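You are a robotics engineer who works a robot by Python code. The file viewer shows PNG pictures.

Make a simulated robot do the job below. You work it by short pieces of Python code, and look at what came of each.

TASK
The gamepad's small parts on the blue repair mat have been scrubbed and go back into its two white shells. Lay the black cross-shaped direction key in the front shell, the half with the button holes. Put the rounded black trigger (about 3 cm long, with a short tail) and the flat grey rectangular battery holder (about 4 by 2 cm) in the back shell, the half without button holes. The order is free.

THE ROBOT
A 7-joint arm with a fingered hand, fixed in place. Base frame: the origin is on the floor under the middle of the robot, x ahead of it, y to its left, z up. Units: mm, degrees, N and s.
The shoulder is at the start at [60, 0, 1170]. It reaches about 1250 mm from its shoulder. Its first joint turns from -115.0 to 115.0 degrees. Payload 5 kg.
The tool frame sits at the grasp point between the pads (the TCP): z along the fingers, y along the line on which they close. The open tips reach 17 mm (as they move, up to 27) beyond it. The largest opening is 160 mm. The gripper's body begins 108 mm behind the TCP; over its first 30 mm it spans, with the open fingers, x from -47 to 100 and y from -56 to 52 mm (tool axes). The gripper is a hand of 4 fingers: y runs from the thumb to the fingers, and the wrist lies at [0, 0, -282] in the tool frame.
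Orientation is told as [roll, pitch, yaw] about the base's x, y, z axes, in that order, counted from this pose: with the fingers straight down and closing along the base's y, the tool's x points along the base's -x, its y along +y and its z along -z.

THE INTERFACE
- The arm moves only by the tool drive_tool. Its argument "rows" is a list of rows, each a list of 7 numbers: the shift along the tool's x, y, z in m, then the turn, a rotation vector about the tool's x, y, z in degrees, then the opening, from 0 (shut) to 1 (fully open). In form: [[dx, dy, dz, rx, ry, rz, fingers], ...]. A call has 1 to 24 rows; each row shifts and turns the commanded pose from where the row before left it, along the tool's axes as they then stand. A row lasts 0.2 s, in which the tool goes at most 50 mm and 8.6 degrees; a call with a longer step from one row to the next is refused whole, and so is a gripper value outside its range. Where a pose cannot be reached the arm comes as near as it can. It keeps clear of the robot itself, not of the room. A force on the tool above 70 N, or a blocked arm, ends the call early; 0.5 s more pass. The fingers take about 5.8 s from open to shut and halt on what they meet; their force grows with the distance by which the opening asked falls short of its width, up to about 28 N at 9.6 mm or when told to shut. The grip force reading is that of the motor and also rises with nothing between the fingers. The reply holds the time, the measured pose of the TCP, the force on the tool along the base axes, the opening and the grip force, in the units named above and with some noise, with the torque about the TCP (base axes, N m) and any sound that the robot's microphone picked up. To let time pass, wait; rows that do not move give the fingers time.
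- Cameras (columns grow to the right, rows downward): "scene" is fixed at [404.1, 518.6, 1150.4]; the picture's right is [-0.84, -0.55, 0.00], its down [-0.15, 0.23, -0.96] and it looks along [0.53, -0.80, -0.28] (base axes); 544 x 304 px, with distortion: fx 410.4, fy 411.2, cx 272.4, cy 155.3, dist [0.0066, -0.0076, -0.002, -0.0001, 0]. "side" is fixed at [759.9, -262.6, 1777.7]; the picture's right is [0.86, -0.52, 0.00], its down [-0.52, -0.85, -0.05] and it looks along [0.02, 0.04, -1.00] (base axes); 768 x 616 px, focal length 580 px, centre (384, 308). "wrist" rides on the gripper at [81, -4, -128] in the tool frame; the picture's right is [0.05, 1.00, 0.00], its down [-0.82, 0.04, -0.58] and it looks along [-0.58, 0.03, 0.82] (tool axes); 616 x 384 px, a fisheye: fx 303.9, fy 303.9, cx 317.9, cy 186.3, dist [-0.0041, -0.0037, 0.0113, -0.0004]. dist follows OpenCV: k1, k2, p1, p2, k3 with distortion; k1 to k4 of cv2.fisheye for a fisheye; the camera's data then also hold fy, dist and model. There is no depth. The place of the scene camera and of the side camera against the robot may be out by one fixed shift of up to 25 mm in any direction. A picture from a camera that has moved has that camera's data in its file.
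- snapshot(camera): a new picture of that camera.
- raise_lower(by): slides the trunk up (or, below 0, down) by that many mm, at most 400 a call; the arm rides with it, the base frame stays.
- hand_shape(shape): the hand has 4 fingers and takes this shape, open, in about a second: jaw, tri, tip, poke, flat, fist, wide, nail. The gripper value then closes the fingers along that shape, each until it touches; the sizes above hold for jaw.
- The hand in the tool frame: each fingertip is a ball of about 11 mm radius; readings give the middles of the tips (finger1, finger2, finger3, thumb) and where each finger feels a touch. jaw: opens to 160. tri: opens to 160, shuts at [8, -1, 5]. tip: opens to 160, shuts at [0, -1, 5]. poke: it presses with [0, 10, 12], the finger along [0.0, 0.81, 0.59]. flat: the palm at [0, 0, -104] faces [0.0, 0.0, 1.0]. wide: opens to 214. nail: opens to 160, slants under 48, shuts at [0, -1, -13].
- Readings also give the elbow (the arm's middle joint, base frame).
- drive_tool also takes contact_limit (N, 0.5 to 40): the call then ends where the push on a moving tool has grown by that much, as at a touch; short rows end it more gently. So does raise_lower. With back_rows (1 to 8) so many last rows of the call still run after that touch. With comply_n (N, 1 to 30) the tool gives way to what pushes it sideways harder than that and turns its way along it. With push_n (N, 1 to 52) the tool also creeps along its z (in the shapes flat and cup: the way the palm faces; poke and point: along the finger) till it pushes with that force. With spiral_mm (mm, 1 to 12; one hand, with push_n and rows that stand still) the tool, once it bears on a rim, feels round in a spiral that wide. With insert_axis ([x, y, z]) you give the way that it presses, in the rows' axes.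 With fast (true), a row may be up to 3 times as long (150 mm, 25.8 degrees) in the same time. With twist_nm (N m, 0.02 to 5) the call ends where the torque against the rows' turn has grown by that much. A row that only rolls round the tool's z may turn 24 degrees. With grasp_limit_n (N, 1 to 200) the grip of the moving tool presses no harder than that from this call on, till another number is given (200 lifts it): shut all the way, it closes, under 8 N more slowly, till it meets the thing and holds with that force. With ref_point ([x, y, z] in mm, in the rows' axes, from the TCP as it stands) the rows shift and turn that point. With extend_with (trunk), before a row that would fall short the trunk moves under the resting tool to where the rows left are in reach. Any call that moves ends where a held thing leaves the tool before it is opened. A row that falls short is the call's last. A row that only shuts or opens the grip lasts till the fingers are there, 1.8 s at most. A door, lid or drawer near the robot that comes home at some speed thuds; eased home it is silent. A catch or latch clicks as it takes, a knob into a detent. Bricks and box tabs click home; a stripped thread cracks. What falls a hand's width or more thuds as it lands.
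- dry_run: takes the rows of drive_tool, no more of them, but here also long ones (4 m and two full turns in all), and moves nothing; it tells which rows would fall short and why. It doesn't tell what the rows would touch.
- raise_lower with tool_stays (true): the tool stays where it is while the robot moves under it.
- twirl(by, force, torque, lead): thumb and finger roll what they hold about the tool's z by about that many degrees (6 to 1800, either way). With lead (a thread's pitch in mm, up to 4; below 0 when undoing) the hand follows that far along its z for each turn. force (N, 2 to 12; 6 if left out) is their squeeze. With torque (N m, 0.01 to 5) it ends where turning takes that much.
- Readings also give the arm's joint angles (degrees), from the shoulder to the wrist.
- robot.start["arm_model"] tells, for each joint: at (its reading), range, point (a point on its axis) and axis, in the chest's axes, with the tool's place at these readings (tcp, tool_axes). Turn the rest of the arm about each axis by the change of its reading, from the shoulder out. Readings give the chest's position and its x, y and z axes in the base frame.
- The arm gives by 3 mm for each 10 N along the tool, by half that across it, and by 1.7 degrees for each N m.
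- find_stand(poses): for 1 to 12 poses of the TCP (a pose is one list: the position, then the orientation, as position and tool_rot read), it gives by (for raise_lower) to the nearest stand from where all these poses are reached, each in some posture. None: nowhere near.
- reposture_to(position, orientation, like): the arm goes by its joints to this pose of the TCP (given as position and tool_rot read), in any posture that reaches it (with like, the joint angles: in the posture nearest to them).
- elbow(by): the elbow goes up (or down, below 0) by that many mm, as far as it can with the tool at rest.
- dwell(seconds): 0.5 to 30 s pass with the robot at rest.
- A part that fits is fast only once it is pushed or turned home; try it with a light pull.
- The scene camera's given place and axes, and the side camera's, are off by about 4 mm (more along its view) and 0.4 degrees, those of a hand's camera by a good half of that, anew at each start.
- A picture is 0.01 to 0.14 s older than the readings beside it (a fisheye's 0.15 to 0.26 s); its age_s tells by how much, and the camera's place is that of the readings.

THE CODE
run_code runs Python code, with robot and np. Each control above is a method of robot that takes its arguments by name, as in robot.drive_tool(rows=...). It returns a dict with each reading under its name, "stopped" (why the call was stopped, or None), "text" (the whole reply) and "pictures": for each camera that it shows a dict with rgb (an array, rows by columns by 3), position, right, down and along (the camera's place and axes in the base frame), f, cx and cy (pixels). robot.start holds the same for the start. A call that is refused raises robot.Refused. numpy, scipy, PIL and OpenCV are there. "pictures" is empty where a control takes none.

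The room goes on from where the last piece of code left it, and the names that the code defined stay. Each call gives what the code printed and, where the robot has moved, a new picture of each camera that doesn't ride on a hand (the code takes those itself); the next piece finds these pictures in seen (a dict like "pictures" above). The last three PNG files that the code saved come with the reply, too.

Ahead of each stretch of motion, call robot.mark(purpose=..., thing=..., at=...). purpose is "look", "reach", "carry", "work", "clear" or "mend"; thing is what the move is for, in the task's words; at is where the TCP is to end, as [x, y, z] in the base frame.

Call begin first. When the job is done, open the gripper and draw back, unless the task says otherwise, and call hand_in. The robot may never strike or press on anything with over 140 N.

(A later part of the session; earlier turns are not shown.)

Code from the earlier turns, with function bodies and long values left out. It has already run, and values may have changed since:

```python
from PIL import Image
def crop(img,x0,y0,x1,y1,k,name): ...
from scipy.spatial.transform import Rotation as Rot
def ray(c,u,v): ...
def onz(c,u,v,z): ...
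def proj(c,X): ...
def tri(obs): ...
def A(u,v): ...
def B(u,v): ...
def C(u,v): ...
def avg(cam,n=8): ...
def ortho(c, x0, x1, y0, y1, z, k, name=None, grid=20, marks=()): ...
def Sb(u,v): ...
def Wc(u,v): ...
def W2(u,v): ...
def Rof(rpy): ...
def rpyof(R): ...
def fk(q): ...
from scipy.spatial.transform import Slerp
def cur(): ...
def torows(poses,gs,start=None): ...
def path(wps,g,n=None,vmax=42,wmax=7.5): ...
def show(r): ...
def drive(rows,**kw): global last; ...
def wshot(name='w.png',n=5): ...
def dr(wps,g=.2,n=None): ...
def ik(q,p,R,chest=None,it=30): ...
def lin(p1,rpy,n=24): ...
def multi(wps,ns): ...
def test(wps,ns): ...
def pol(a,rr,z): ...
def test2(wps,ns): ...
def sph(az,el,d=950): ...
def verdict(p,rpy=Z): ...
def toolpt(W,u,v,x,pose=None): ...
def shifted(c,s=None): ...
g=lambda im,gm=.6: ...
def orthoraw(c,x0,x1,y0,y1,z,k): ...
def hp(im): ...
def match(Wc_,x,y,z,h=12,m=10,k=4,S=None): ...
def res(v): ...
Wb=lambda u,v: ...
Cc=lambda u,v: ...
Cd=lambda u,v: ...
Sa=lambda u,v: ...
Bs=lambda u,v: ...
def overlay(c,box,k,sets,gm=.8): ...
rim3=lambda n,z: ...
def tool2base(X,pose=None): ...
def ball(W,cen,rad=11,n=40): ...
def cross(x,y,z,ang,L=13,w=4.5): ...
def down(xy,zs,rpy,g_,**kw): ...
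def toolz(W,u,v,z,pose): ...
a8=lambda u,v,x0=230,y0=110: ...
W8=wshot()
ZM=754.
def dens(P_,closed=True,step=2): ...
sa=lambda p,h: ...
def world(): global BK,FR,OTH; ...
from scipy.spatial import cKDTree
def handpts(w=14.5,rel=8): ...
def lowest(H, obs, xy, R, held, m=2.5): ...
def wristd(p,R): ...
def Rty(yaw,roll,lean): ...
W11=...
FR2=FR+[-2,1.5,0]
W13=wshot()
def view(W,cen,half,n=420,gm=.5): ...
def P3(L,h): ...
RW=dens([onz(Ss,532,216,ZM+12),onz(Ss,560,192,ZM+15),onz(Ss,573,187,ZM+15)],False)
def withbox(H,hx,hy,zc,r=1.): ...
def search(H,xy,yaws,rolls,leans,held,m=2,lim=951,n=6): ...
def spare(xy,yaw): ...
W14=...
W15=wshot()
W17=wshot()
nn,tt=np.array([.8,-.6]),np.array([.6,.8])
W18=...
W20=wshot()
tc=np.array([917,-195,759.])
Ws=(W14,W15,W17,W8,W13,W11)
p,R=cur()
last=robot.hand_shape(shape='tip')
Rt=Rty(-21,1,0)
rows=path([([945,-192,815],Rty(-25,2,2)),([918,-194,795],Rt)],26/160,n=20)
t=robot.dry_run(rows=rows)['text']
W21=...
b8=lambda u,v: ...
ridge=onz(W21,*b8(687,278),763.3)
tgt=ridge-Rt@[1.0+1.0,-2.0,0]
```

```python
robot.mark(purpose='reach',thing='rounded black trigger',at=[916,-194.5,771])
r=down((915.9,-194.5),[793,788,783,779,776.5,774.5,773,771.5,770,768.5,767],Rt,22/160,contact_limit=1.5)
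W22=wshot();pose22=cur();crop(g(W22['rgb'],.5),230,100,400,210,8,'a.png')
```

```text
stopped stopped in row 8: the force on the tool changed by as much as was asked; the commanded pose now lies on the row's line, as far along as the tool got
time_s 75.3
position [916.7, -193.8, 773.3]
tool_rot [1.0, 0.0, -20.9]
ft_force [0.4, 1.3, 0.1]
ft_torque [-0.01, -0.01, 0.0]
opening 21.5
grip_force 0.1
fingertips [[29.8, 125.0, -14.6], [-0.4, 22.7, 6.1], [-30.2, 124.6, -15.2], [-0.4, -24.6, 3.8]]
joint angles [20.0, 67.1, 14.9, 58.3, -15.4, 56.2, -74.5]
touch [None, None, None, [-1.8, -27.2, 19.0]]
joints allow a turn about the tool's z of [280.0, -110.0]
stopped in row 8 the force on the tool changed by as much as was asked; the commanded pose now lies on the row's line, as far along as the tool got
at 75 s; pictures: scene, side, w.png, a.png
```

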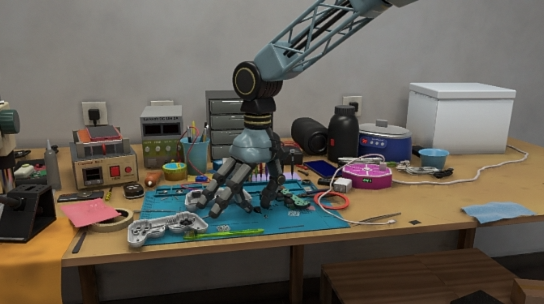

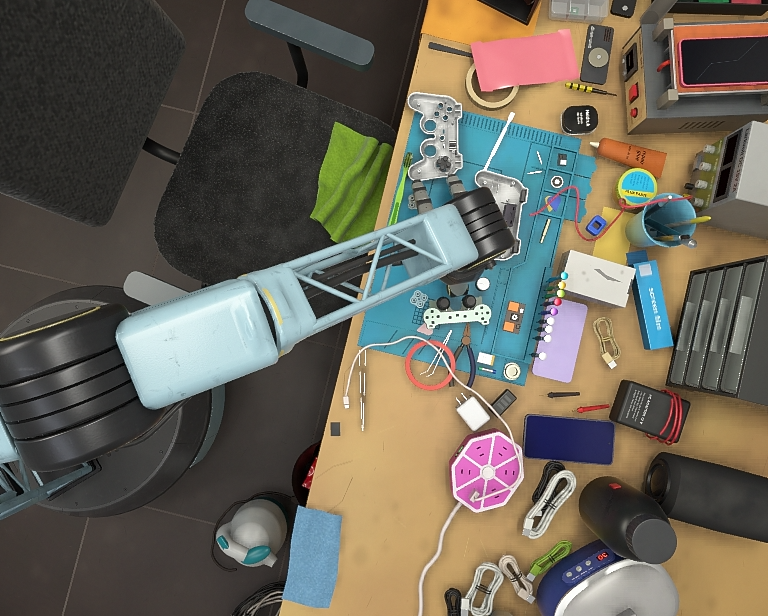

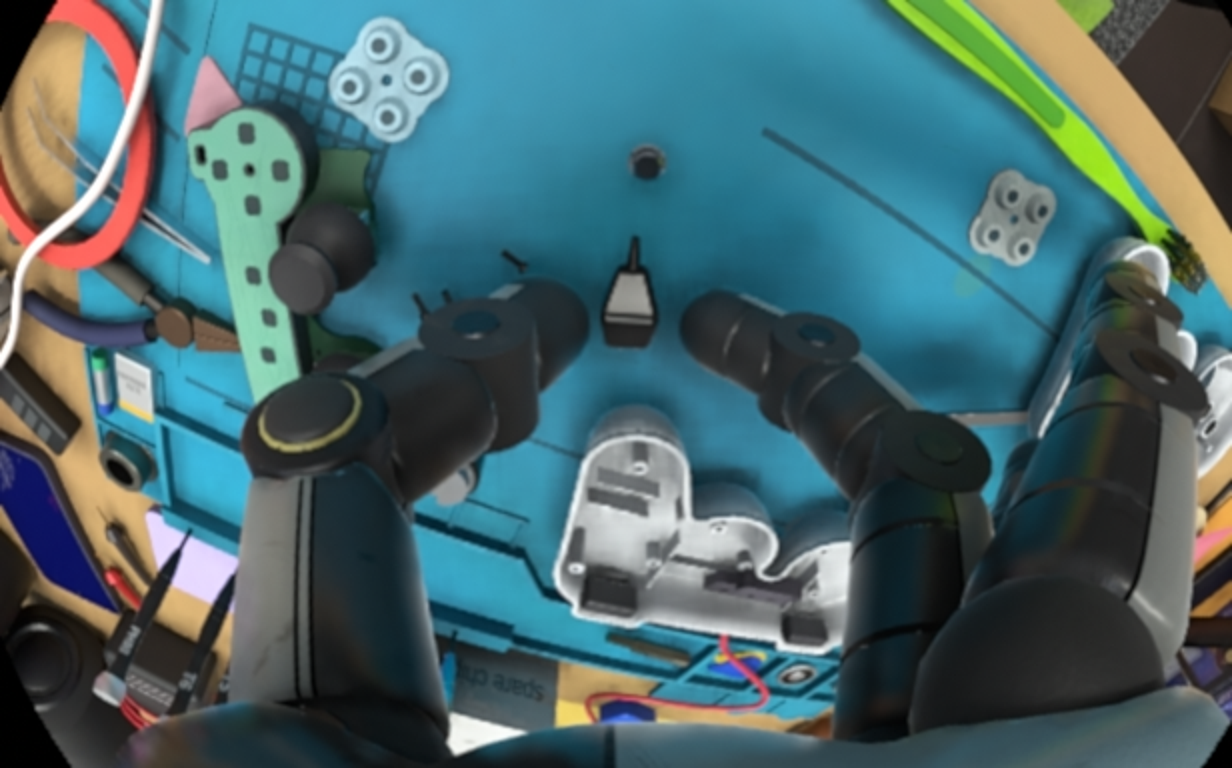

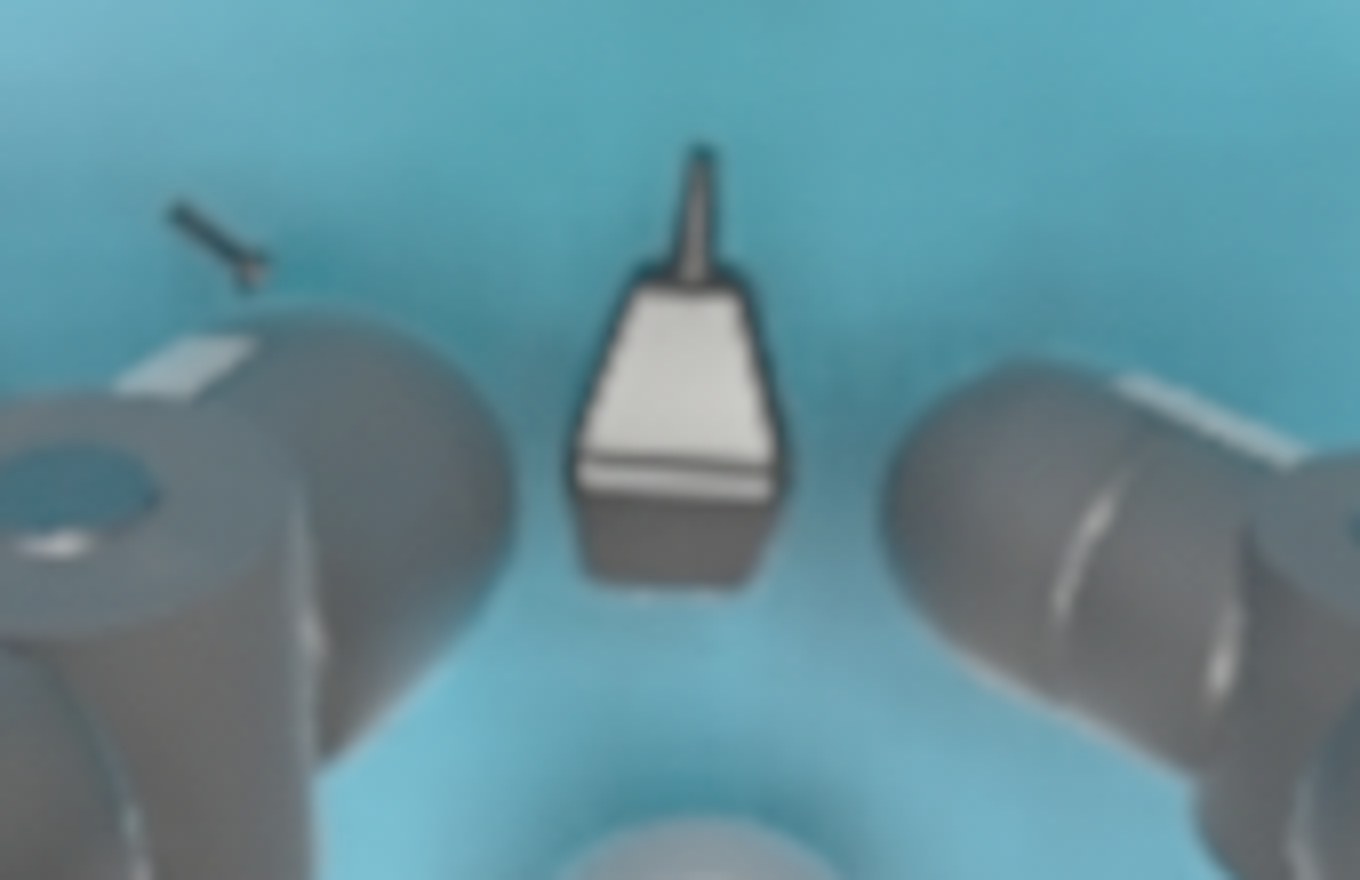

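```python
print(toolz(W22,*b8(680,472),9,pose22))
r=drive([[0,0,.0012,0,0,0,22/160]]+[[0,0,0,0,0,0,0]]*2,grasp_limit_n=4)
W23=wshot();crop(g(W23['rgb'],.5),230,100,400,210,8,'a.png')
```

```text
[ 1.8 -3.2  9. ]
stopped None
time_s 77.0
position [916.2, -194.2, 773.2]
tool_rot [0.9, -0.1, -20.9]
ft_force [-0.1, -1.5, 3.1]
ft_torque [-0.08, 0.03, -0.02]
opening 9.8
grip_force 3.9
fingertips [[29.3, 110.7, -2.6], [0.1, 15.4, 7.0], [-30.2, 112.2, -3.9], [0.0, -19.5, 4.5]]
joint angles [20.0, 67.1, 14.8, 58.4, -15.4, 56.1, -74.4]
mean force [0.05, -1.04, 2.65]
touch [None, [-0.4, 7.3, 7.7], None, [-0.2, -14.8, 13.5]]
joints allow a turn about the tool's z of [280.0, -110.0]
at 77 s; pictures: scene, side, w.png, a.png
```

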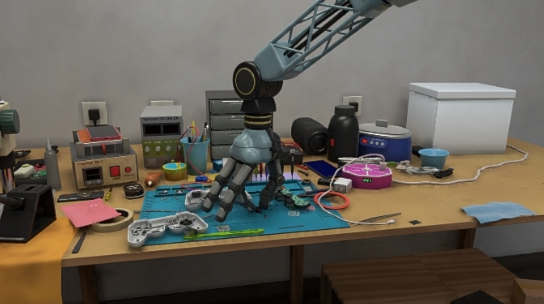

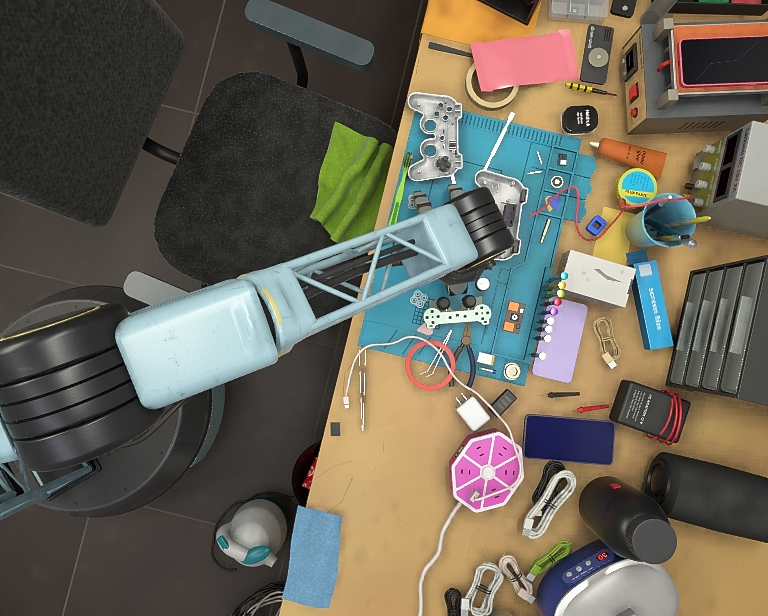

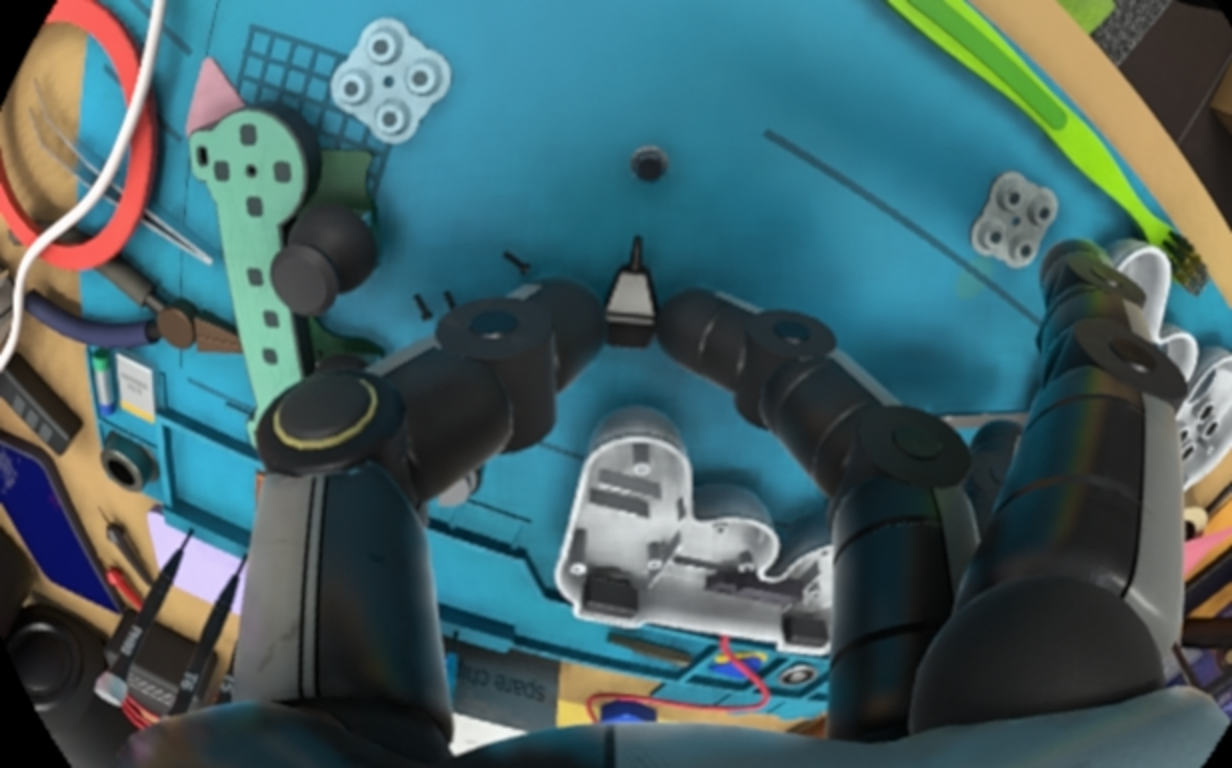

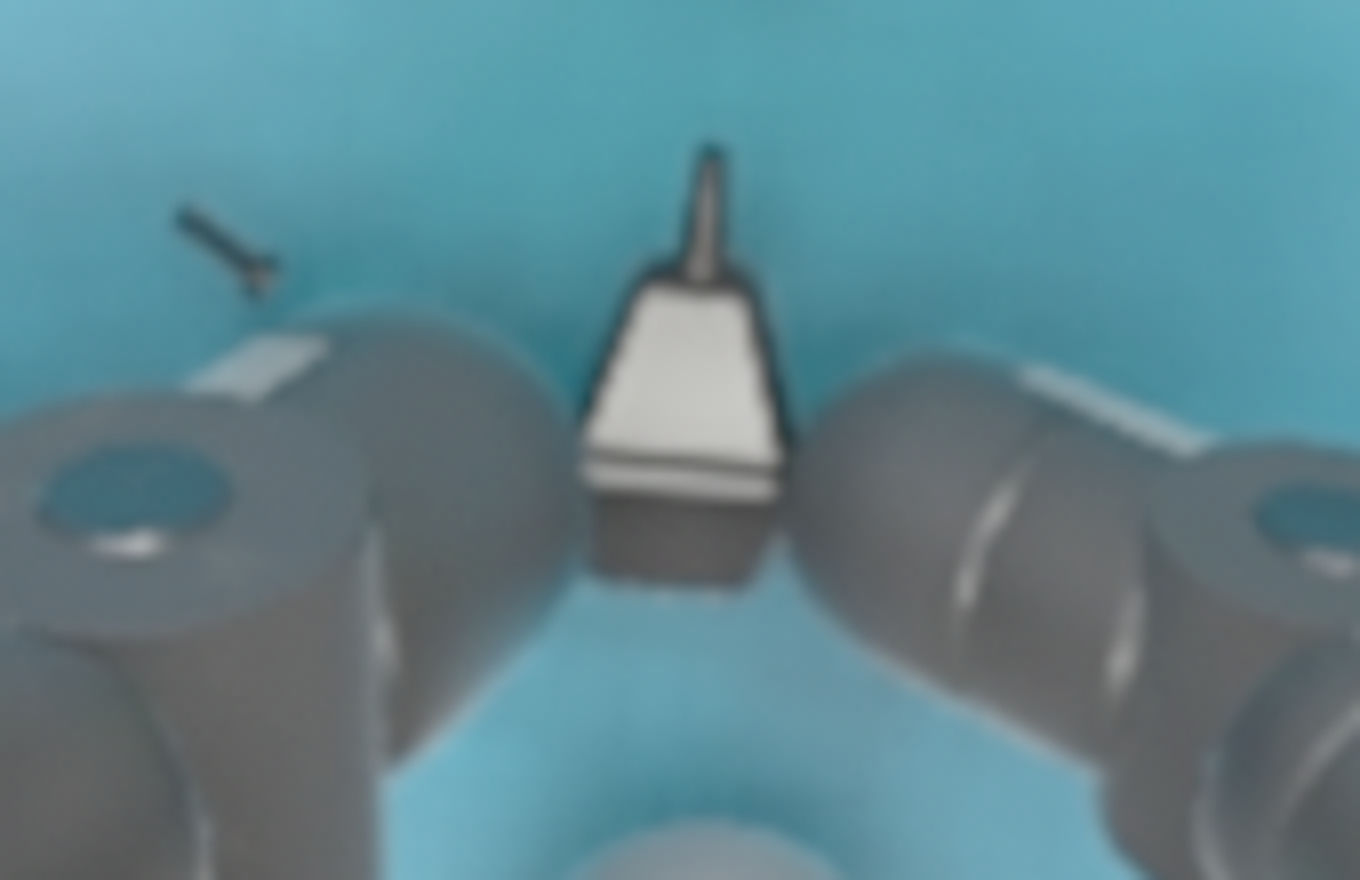

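```python
robot.mark(purpose='carry',thing='rounded black trigger',at=[1002,-216,780])
r=drive([[0,0,-.005,0,0,0,0]]+[[0,0,-.008,0,0,0,0]]*2)
W24=wshot();pose24=cur();crop(g(W24['rgb'],.5),230,100,400,210,8,'a.png')
```

```text
stopped None
time_s 78.0
position [917.5, -193.1, 794.3]
tool_rot [1.0, -0.1, -20.9]
ft_force [-0.1, -0.3, 1.1]
ft_torque [-0.02, -0.02, -0.01]
opening 9.8
grip_force 4.0
fingertips [[29.9, 107.0, -1.7], [-0.7, 16.3, 6.9], [-29.3, 105.9, 0.0], [-0.1, -19.1, 4.7]]
joint angles [20.2, 65.5, 15.1, 58.9, -15.1, 57.1, -74.5]
touch [None, [0.4, 7.0, 8.1], None, [0.6, -9.5, 8.5]]
joints allow a turn about the tool's z of [280.0, -110.0]
at 78 s; pictures: scene, side, w.png, a.png
```

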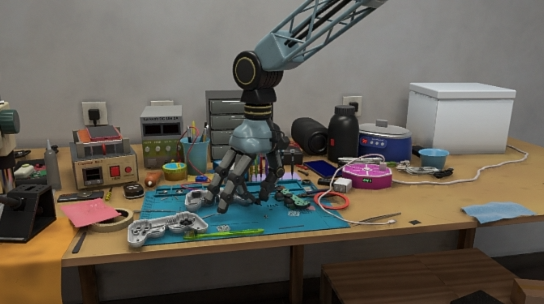

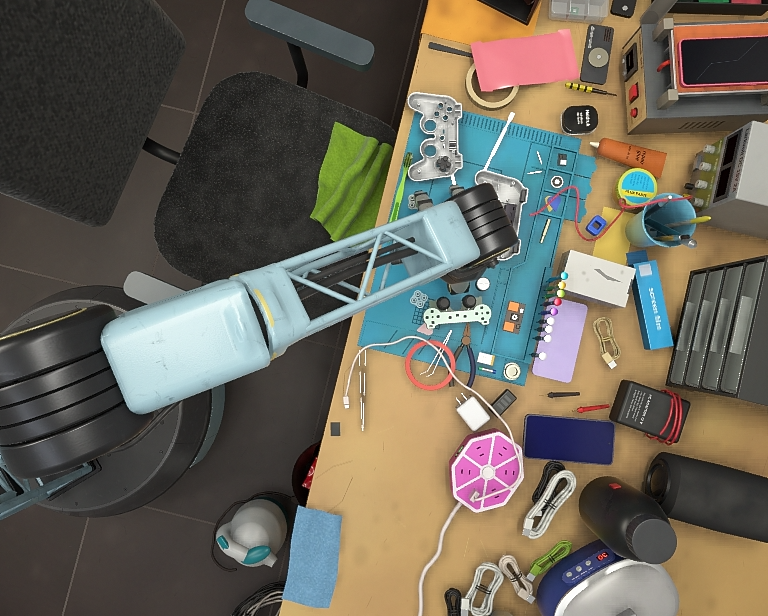

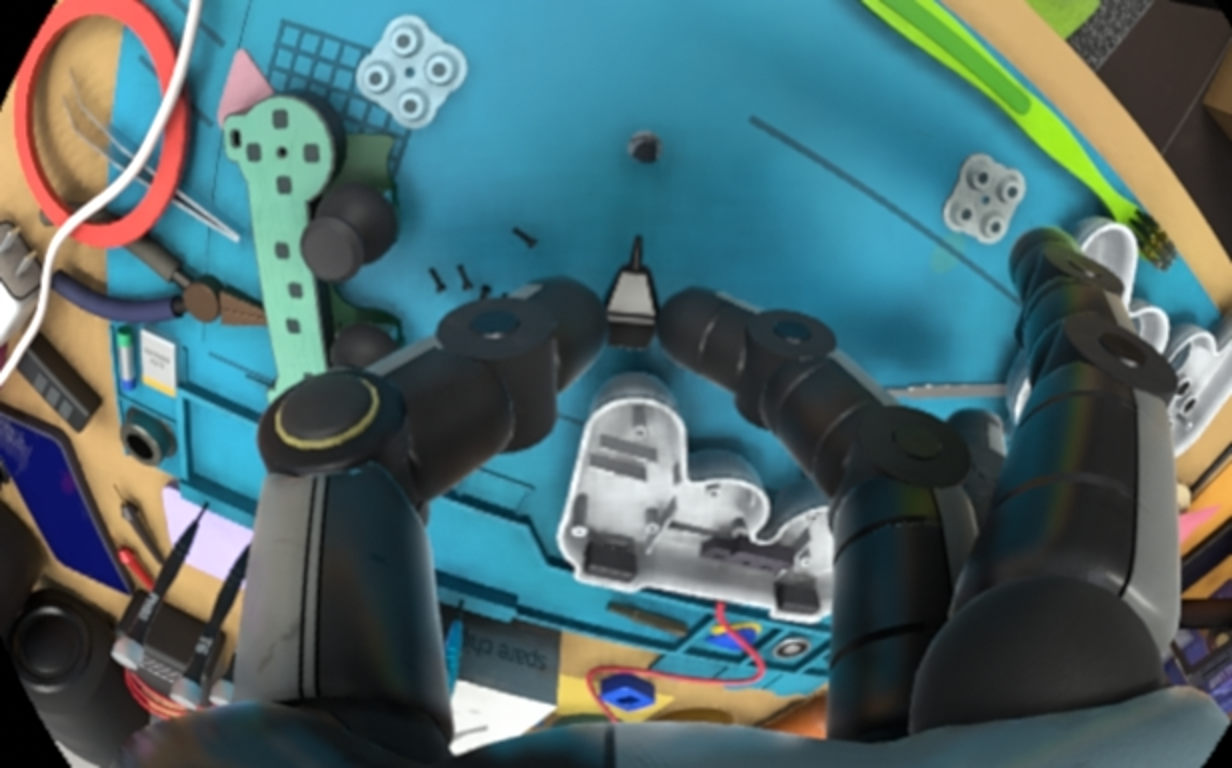

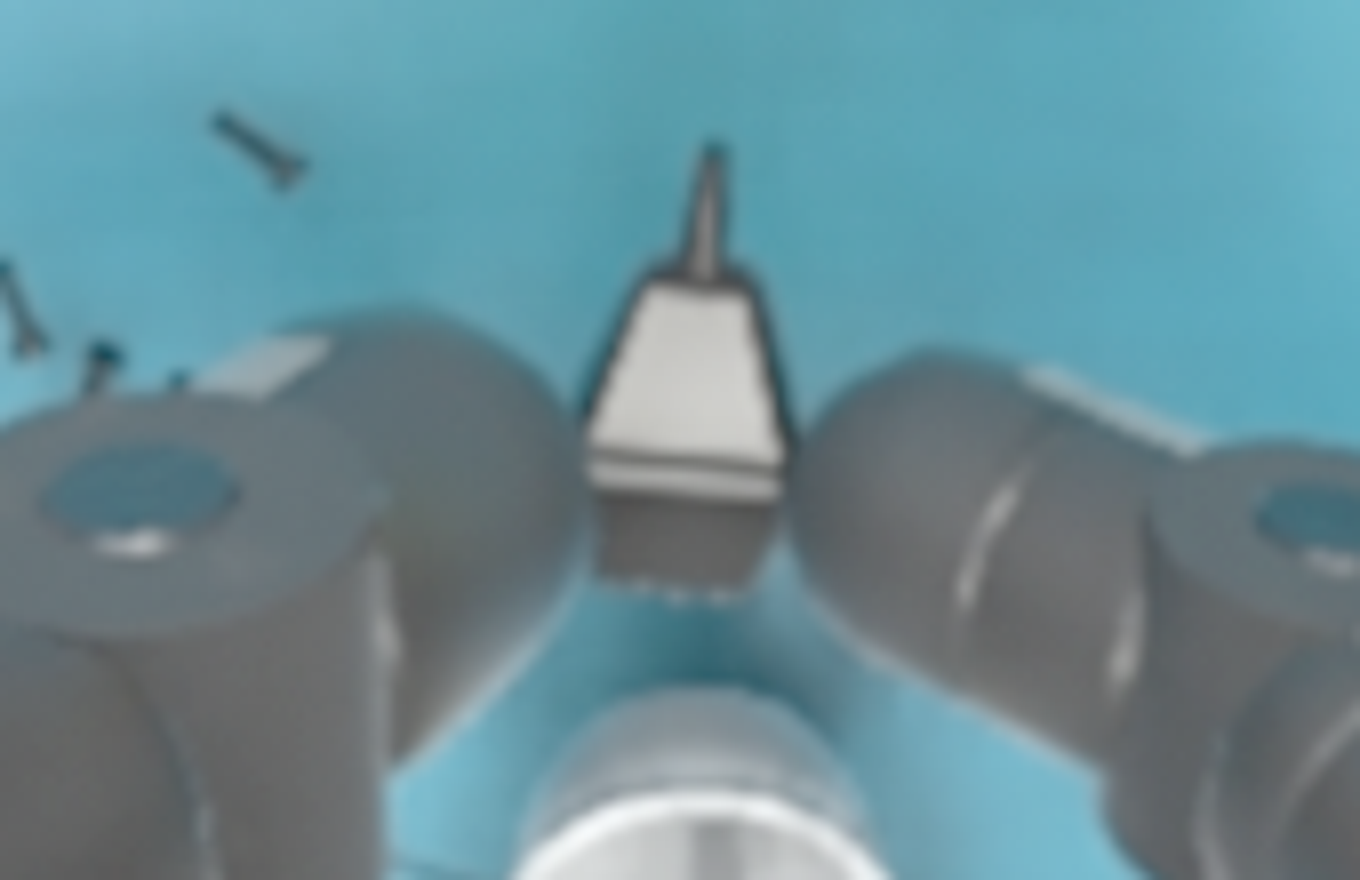

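```python
BK2=BK+[-1.5,.5,-1]
INN=np.vstack([P3([(1033,-176),(1061,-153),(1015,-209),(1033,-147),(1004,-182)],12.5),P3([(1040,-104),(964,-197)],17),P3([(1081,-142),(999,-236),(998,-233),(1079,-138)],22),
 dens(P3([(1071,-167),(1050,-150)],11),False),dens(P3([(1028,-217),(1008,-197)],11),False),dens(P3([(1063,-116),(1050,-131)],13),False),dens(P3([(1055,-109),(1043,-125)],13),False),dens(P3([(991,-202),(978,-219)],13),False),dens(P3([(984,-196),(970,-212)],13),False),dens(P3([(995,-194),(988,-190)],12),False),dens(P3([(1044,-135),(1038,-131)],12),False),
 dens(P3([(1089,-156),(1076,-171)],21),False),dens(P3([(1031,-222),(1018,-238)],21),False),dens(P3([(1058,-159),(1021,-204)],8),False),
 [[*(n_*nn+t_*tt),ZM+16] for n_ in np.linspace(940,960,6) for t_ in np.linspace(462,502,12)]])
obs=np.vstack([FR2,BK2,OTH,INN,RW,P3([(950+9*np.cos(a),-266+9*np.sin(a)) for a in np.linspace(0,6.3,12)],22)])
def tippts(rel=7):
    L=[]
    def cap(a,b,r0,r1,n=5):
        for t in np.linspace(0,1,n):L.append([*(np.array(a)*(1-t)+np.array(b)*t),r0*(1-t)+r1*t])
    for o in [0,rel/2]:
        cap((0,16.3+o,6.5),(0,36+o,-13.5),11,12.5);cap((0,36+o,-13.5),(0,52,-53),12.5,13,3)
        cap((0,-19-o,4.5),(0,-32-o,-20),12.8,14);cap((0,-32-o,-20),(0,-60,-53),14,15,3)
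        for s in(-1,1):L+=[[s*5,36+o,-13.5,12],[s*6,-32-o,-20,13],[s*6,16+o,17.5,1],[s*7.5,-22-o,18,1],[s*7.5,-29-o,12,1.5],[s*6,24+o,14,1.5]]
    for x in(30,-30):
        for tp_ in[(105,0),(124,-13)]: cap((x,*tp_),(x,tp_[0]*.6+29,tp_[1]*.6-23),11,12.5,3)
    return np.array(L)
TR=np.array([[-9,-7,18,1],[-9,4,18,1],[-9,-1.5,18,1],[-4,-8,18,1],[-4,5,18,1],[1,-8.5,18,1],[1,5.5,18,1],[7,-7,18,1],[7,4,18,1],[13,-5.5,18,1],[13,2.5,18,1],[17,-1,16,1],[22,-1,16,1],[1,-1.5,18,1],[7,-1.5,18,1],[-4,-1.5,18,1]])
HT=np.vstack([tippts(),TR]);heldT=np.array([0,-1.5,19.]);tree=cKDTree(np.vstack([BK2,INN])[:,:2]);treeW=cKDTree(BK2[:,:2])
res_=[]
cands=[(x,y) for x in range(998,1018,3) for y in range(-222,-188,3)]+[(x,y) for x in range(1052,1074,3) for y in range(-152,-130,3)]
for xy in cands:
    xy=np.array(xy,float)
    for yaw in range(-130,41,10):
        F_=((TR[:,:3]-heldT)@Rof([0,0,yaw]).T)[:,:2]+xy;cl=tree.query(F_)[0].min()
        if cl<3 or treeW.query(F_)[0].min()<7: continue
        for roll in [-4,0,4,8]:
            for lean in [0,5,10,15]:
                R=Rty(yaw,roll,lean)
                if wristd(np.r_[xy,ZM+10]-R@heldT,R)<953:
                    res_.append((round(float(lowest(HT,obs,xy,R,heldT,1.5)),1),tuple(map(int,xy)),yaw,roll,lean,round(float(cl),1)))
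res_.sort()
for x in res_[:25]:print(x)
print();
for x in [x for x in res_ if x[1][0]<1030 and -70<=x[2]<=20][:12]:print(x)
```

```text
(13.1, (1007, -216), -60, 8, 15, 3.1)
(13.3, (1007, -219), -70, 4, 10, 5.4)
(13.9, (1007, -219), -70, 8, 10, 5.4)
(14.1, (1004, -213), -80, 4, 0, 3.4)
(14.1, (1004, -210), -70, 4, 0, 3.7)
(14.3, (1001, -213), -80, 4, 0, 3.8)
(14.3, (1001, -213), -80, 4, 5, 3.8)
(14.4, (1001, -213), -80, 4, 10, 3.8)
(14.5, (998, -219), -90, 4, 15, 4.6)
(14.7, (1001, -216), -90, 4, 15, 6.1)
(14.7, (1004, -213), -80, 4, 5, 3.4)
(14.8, (1004, -210), -70, 4, 5, 3.7)
(14.9, (1001, -213), -80, 4, 15, 3.8)
(14.9, (1007, -219), -70, 8, 15, 5.4)
(15.0, (998, -219), -90, 4, 10, 4.6)
(15.1, (1007, -216), -60, 4, 10, 3.1)
(15.3, (1007, -219), -70, 4, 15, 5.4)
(15.4, (1001, -216), -90, 4, 10, 6.1)
(15.5, (1004, -213), -80, 4, 10, 3.4)
(15.6, (998, -219), -90, 8, 0, 4.6)
(15.6, (998, -219), -90, 8, 5, 4.6)
(15.6, (998, -219), -90, 8, 10, 4.6)
(15.6, (998, -213), -90, 4, 0, 3.6)
(15.6, (1001, -219), -90, 4, 15, 5.6)
(15.6, (1004, -210), -70, 4, 10, 3.7)

(13.1, (1007, -216), -60, 8, 15, 3.1)
(13.3, (1007, -219), -70, 4, 10, 5.4)
(13.9, (1007, -219), -70, 8, 10, 5.4)
(14.1, (1004, -210), -70, 4, 0, 3.7)
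(14.8, (1004, -210), -70, 4, 5, 3.7)
(14.9, (1007, -219), -70, 8, 15, 5.4)
(15.1, (1007, -216), -60, 4, 10, 3.1)
(15.3, (1007, -219), -70, 4, 15, 5.4)
(15.6, (1004, -210), -70, 4, 10, 3.7)
(15.6, (1007, -216), -60, 4, 15, 3.1)
(15.7, (1004, -210), -70, 8, 0, 3.7)
(15.8, (1004, -216), -60, 4, 15, 3.1)
at 78 s; pictures: none, as the robot has not moved
```

```python
Rp=Rty(-72,4,6)
pp=np.array([1005,-216,ZM+33])-Rp@heldT
robot.mark(purpose='carry',thing='rounded black trigger',at=[float(pp[0]),float(pp[1]),785.])
rows=path([([925,-195,811],Rty(-27,1.5,1)),([985,-210,812],Rty(-62,4,5)),(pp,Rp)],0,n=11)
t=robot.dry_run(rows=rows)['text'];print(t)
if 'every row' in t:
    drive(rows);W25=wshot();pose25=cur()
    Image.fromarray(np.hstack([ortho(W25,940,1070,-265,-150,ZM+12,6,grid=10,marks=INN[INN[:,2]<ZM+14][:,:2]),ortho(W25,940,1070,-265,-150,ZM+21,6,grid=10,marks=np.vstack([BK2[::2,:2],INN[INN[:,2]>ZM+20][:,:2]]))])).save('c.png')
```

```text
every row is in reach
fingertips at the last pose, as now bent (base frame): [[1095.0, -155.0, 810.0], [1019.0, -211.0, 799.0], [1112.0, -212.0, 815.0], [986.0, -222.0, 799.0]]
stopped None
time_s 80.7
position [1003.7, -216.3, 806.6]
tool_rot [4.0, -5.9, -72.6]
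ft_force [0.5, -0.1, 0.1]
ft_torque [-0.02, 0.04, 0.0]
opening 9.8
grip_force 3.5
fingertips [[29.9, 107.0, -1.7], [-0.7, 16.3, 6.9], [-29.3, 105.9, 0.0], [-0.1, -19.1, 4.7]]
joint angles [12.9, 74.1, 3.0, 37.7, -6.9, 61.9, -26.9]
touch [None, [0.1, 6.9, 7.7], None, [0.7, -9.3, 7.9]]
joints allow a turn about the tool's z of [210.0, -150.0]
at 81 s; pictures: scene, side, w.png, c.png
```

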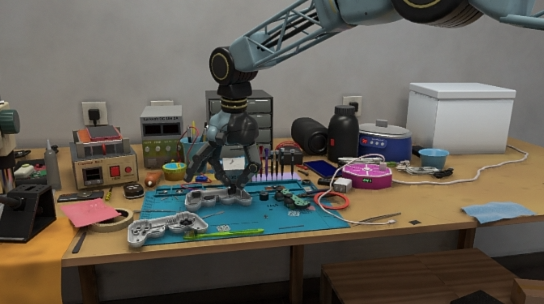

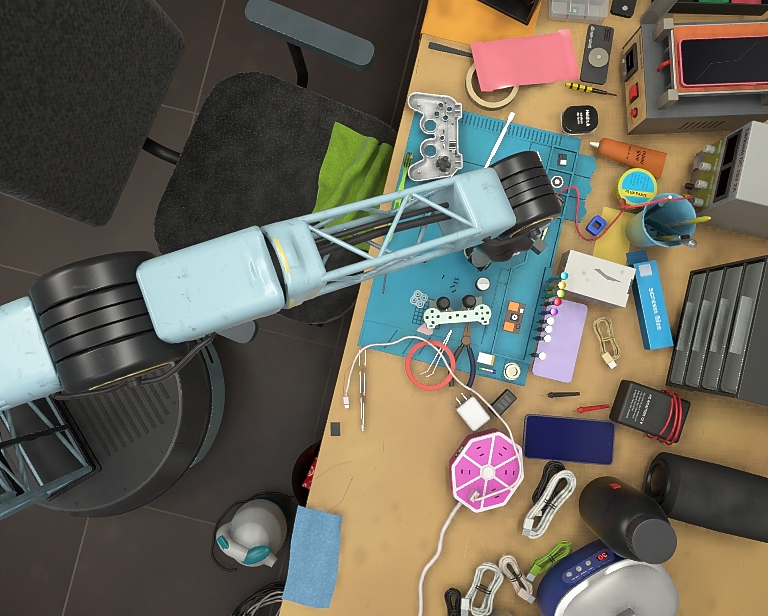

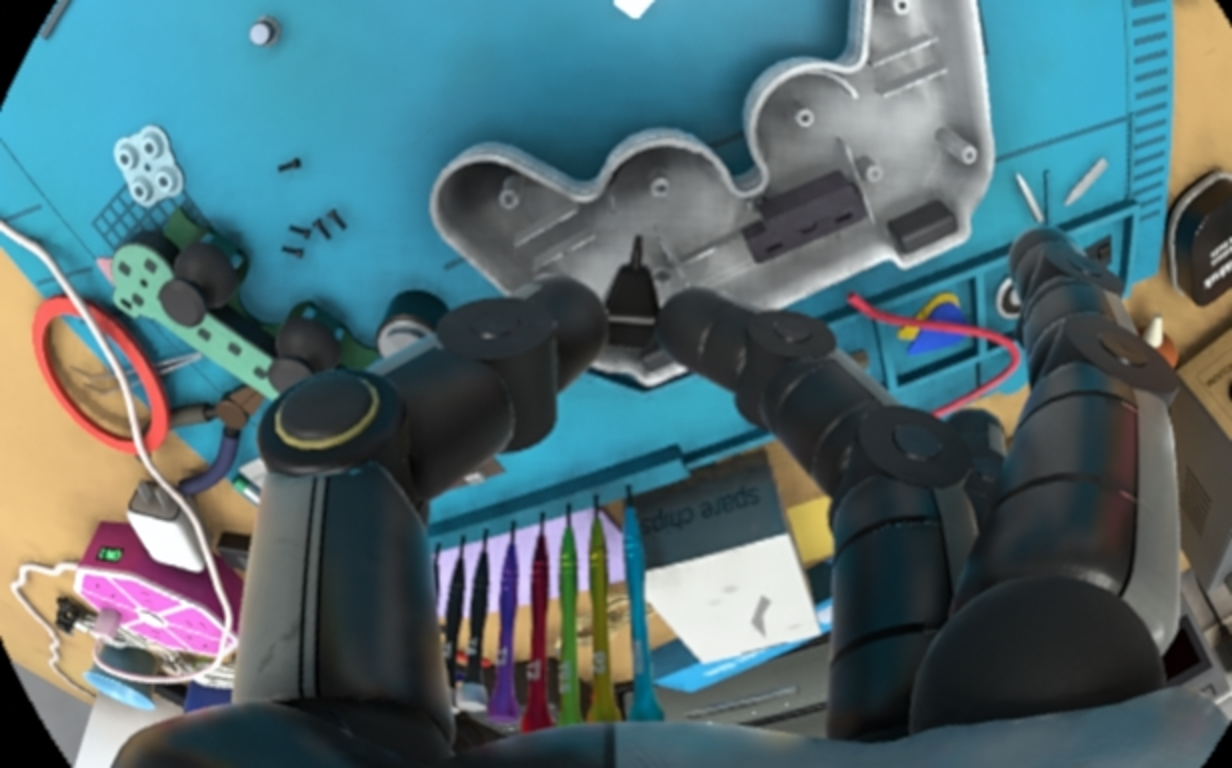

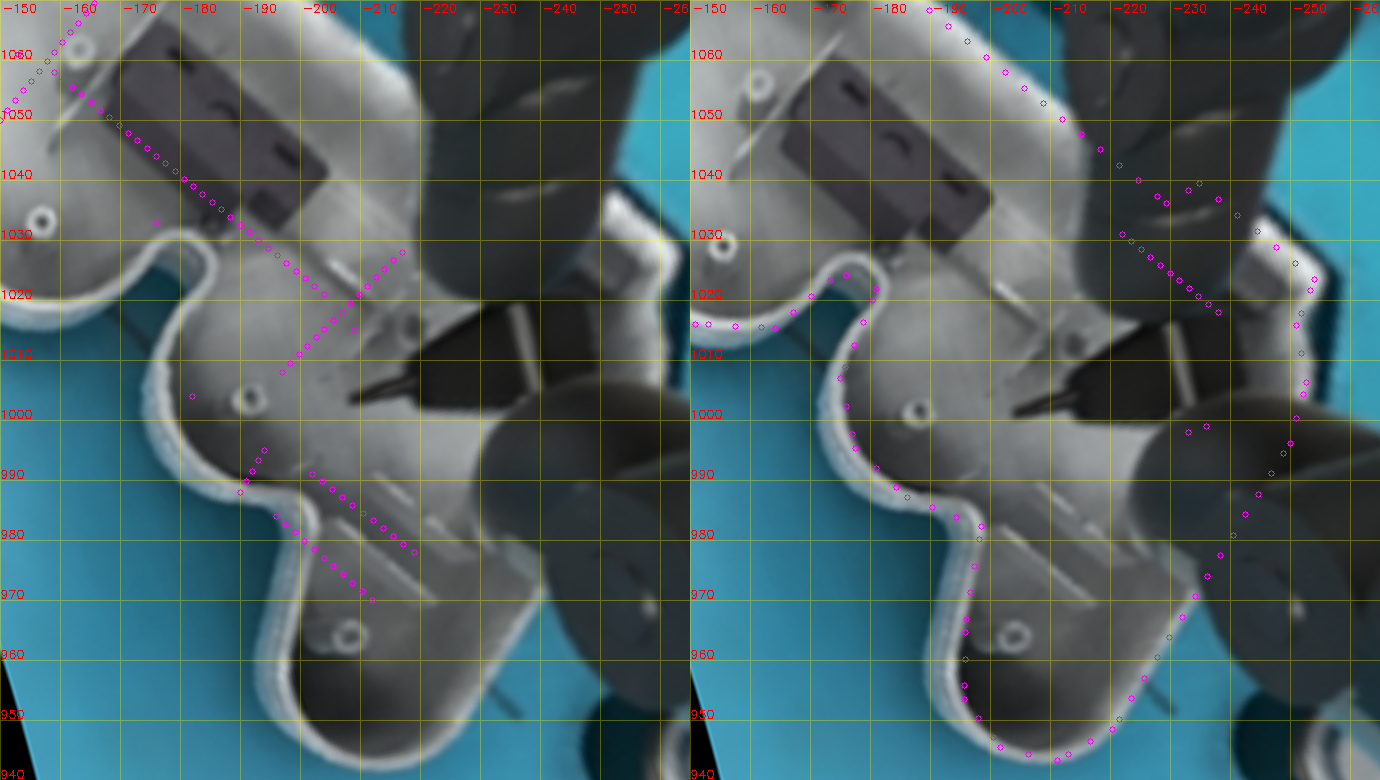

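```python
def T(*o): 
    X,e=tri([(W,*W2(u,v)) for W,u,v in o]);return X,np.round(e,1)
pts_=dict(bulge=T((W25,660,186),(W18,493,159),(W20,475,236),(W22,720,527),(W21,714,469)),
ribpost=T((W18,458,241),(W22,654,563),(W21,654,512),(W25,665,272)),
corner=T((W18,363,274),(W22,577,567),(W21,580,514),(W13,657,694)),
hpost=T((W25,509,199),(W18,342,111),(W20,285,183),(W22,641,467)),
r1a=T((W18,338,189),(W20,293,265),(W22,588,501),(W21,593,449)),r1b=T((W18,411,179),(W20,376,257),(W22,649,517),(W21,648,463),(W25,592,238)),
r2a=T((W18,330,159),(W20,277,236),(W22,598,482),(W25,517,245)),r2b=T((W18,402,148),(W22,659,497),(W25,578,211)),
xa=T((W18,473,204),(W22,674,543),(W21,673,491)),xb=T((W18,482,276),(W22,647,583),(W21,649,533)))
for k,v in pts_.items():print(k,*v)
Q={k:v[0] for k,v in pts_.items()}
ring=lambda c:[c+[2*np.cos(a),2*np.sin(a),0] for a in np.linspace(0,6.28,8)]
INN=np.vstack([ring(Q[k]) for k in['bulge','ribpost','corner','hpost']]+[dens([Q[a],Q[b]],False) for a,b in[('r1a','r1b'),('r2a','r2b'),('xa','xb')]]+[dens(P3([(994,-203),(989,-197)],12),False),dens(P3([(1036,-231),(1030,-227),(1018,-243),(1023,-247)],20),False)])
obs=np.vstack([BK2,INN,RW,P3([(950+9*np.cos(a),-266+9*np.sin(a)) for a in np.linspace(0,6.3,12)],22)]);tree=cKDTree(np.vstack([BK2,INN])[:,:2])
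res_=[]
for xy in [(x,y) for x in range(997,1011,2) for y in range(-230,-208,2)]:
    xy=np.array(xy,float)
    for yaw in range(-96,-50,8):
        F_=((TR[:,:3]-heldT)@Rof([0,0,yaw]).T)[:,:2]+xy;cl=tree.query(F_)[0].min()
        if cl<2.5 or treeW.query(F_)[0].min()<7: continue
        for roll in [0,4,8]:
            for lean in [6,12]:
                R=Rty(yaw,roll,lean)
                if wristd(np.r_[xy,ZM+10]-R@heldT,R)<954:
                    res_.append((round(float(lowest(HT,obs,xy,R,heldT,1.5)),1),tuple(map(int,xy)),yaw,roll,lean,round(float(cl),1)))
res_.sort()
for x in res_[:15]:print(x)
print([x for x in res_ if x[2:5]==(-72,4,6)][:8])
ortho(W18,940,1070,-265,-150,ZM+12,6,'c.png',grid=10,marks=INN[:,:2]);
```

```text
bulge [1003.1 -192.5  762.5] [1.1 0.9 1.6 1.3 2.1]
ribpost [1016.1 -219.9  762.6] [0.8 0.8 0.4 0.8]
corner [ 999.4 -244.1  771.7] [0.6 0.4 1.2 1.9]
hpost [ 963.2 -208.3  766.9] [0.8 1.1 1.8 0.4]
r1a [ 976.1 -230.9  762.7] [1.6 1.7 0.5 0.3]
r1b [ 990.7 -214.6  761.8] [1.5 1.7 0.9 0.9 1. ]
r2a [ 969.1 -224.7  763. ] [1.2 2.2 0.2 1.2]
r2b [ 984.3 -208.7  760.8] [0.4 0.2 0.3]
xa [1011.5 -210.4  758.3] [1.1 1.3 0.6]
xb [1030.3 -226.6  760.5] [0.8 1.2 0.4]
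(9.6, (1005, -220), -80, 4, 6, 2.8)
(10.0, (1001, -212), -80, 4, 6, 2.7)
(10.2, (999, -220), -88, 0, 12, 2.9)
(10.8, (999, -220), -88, 4, 6, 2.9)
(11.2, (1001, -218), -80, 4, 6, 3.0)
(11.2, (1005, -220), -80, 8, 6, 2.8)
(11.3, (1005, -222), -80, 4, 12, 2.7)
(11.3, (1005, -220), -80, 8, 12, 2.8)
(11.4, (1001, -212), -80, 8, 6, 2.7)
(11.4, (1003, -218), -80, 4, 6, 3.3)
(11.5, (1003, -220), -80, 4, 6, 4.6)
(11.5, (1005, -222), -80, 8, 12, 2.7)
(11.6, (1003, -220), -88, 4, 6, 3.5)
(11.7, (999, -220), -96, 8, 12, 3.5)
(11.7, (999, -220), -88, 4, 12, 2.9)
[(17.1, (1003, -218), -72, 4, 6, 3.9), (17.9, (1005, -224), -72, 4, 6, 2.9), (18.1, (1001, -218), -72, 4, 6, 2.6), (18.2, (1003, -220), -72, 4, 6, 4.0), (18.3, (1003, -224), -72, 4, 6, 2.7), (18.3, (1003, -222), -72, 4, 6, 3.4), (18.4, (1005, -222), -72, 4, 6, 2.9), (22.1, (1005, -226), -72, 4, 6, 3.6)]
at 81 s; pictures: c.png
```

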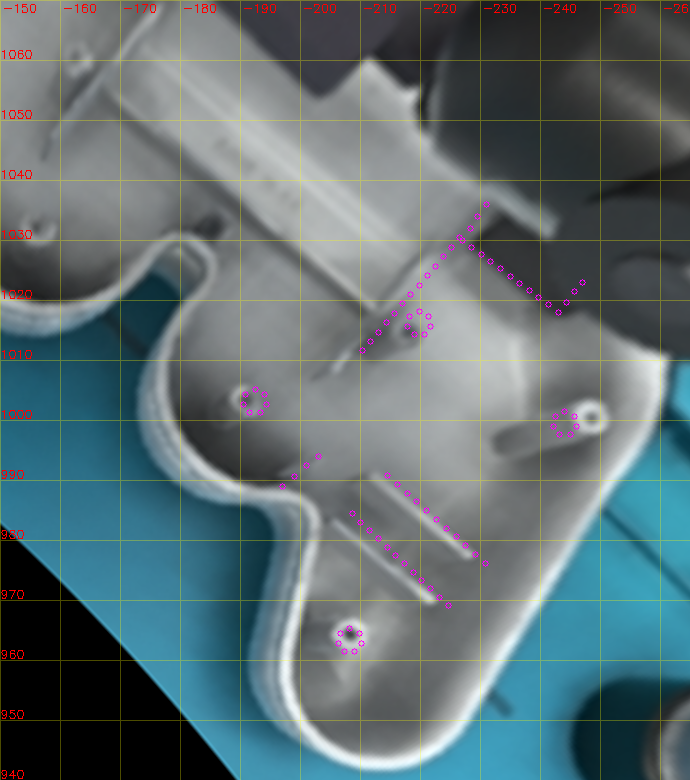

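```python
Rp2=Rty(-80,4,6)
pe=np.array([1003.7,-220,ZM+9.5])-Rp2@heldT;print(pe)
robot.mark(purpose='carry',thing='rounded black trigger',at=[float(v) for v in pe])
p,R=cur();sl=Slerp([0,1],Rot.from_matrix([R,Rp2]))
zs=[804,800,796,792,789,787,785.5,784.3,783.3,pe[2]];fs=[.3,.7,1]+[1]*7
r=drive(torows([(np.r_[p[:2]+(pe[:2]-p[:2])*f,z],sl(f).as_matrix()) for z,f in zip(zs,fs)],[0]*10),contact_limit=1.2)
W26=wshot();crop(g(W26['rgb'],.6),230,100,400,210,8,'a.png')
```

```text
[1003.5 -218.   782.5]
stopped None
time_s 83.1
position [1003.7, -218.4, 780.3]
tool_rot [4.0, -6.0, -80.2]
ft_force [-0.6, 0.7, 0.5]
ft_torque [0.0, -0.01, -0.05]
opening 9.7
grip_force 3.6
fingertips [[29.9, 107.0, -1.7], [-0.7, 16.3, 6.9], [-29.3, 105.9, 0.0], [-0.1, -18.0, 3.8]]
joint angles [12.2, 76.7, 1.3, 35.5, -6.0, 62.0, -19.4]
touch [None, [0.3, 6.7, 7.7], None, [0.5, -9.0, 7.4]]
joints allow a turn about the tool's z of [200.0, -160.0]
at 83 s; pictures: scene, side, w.png, a.png
```

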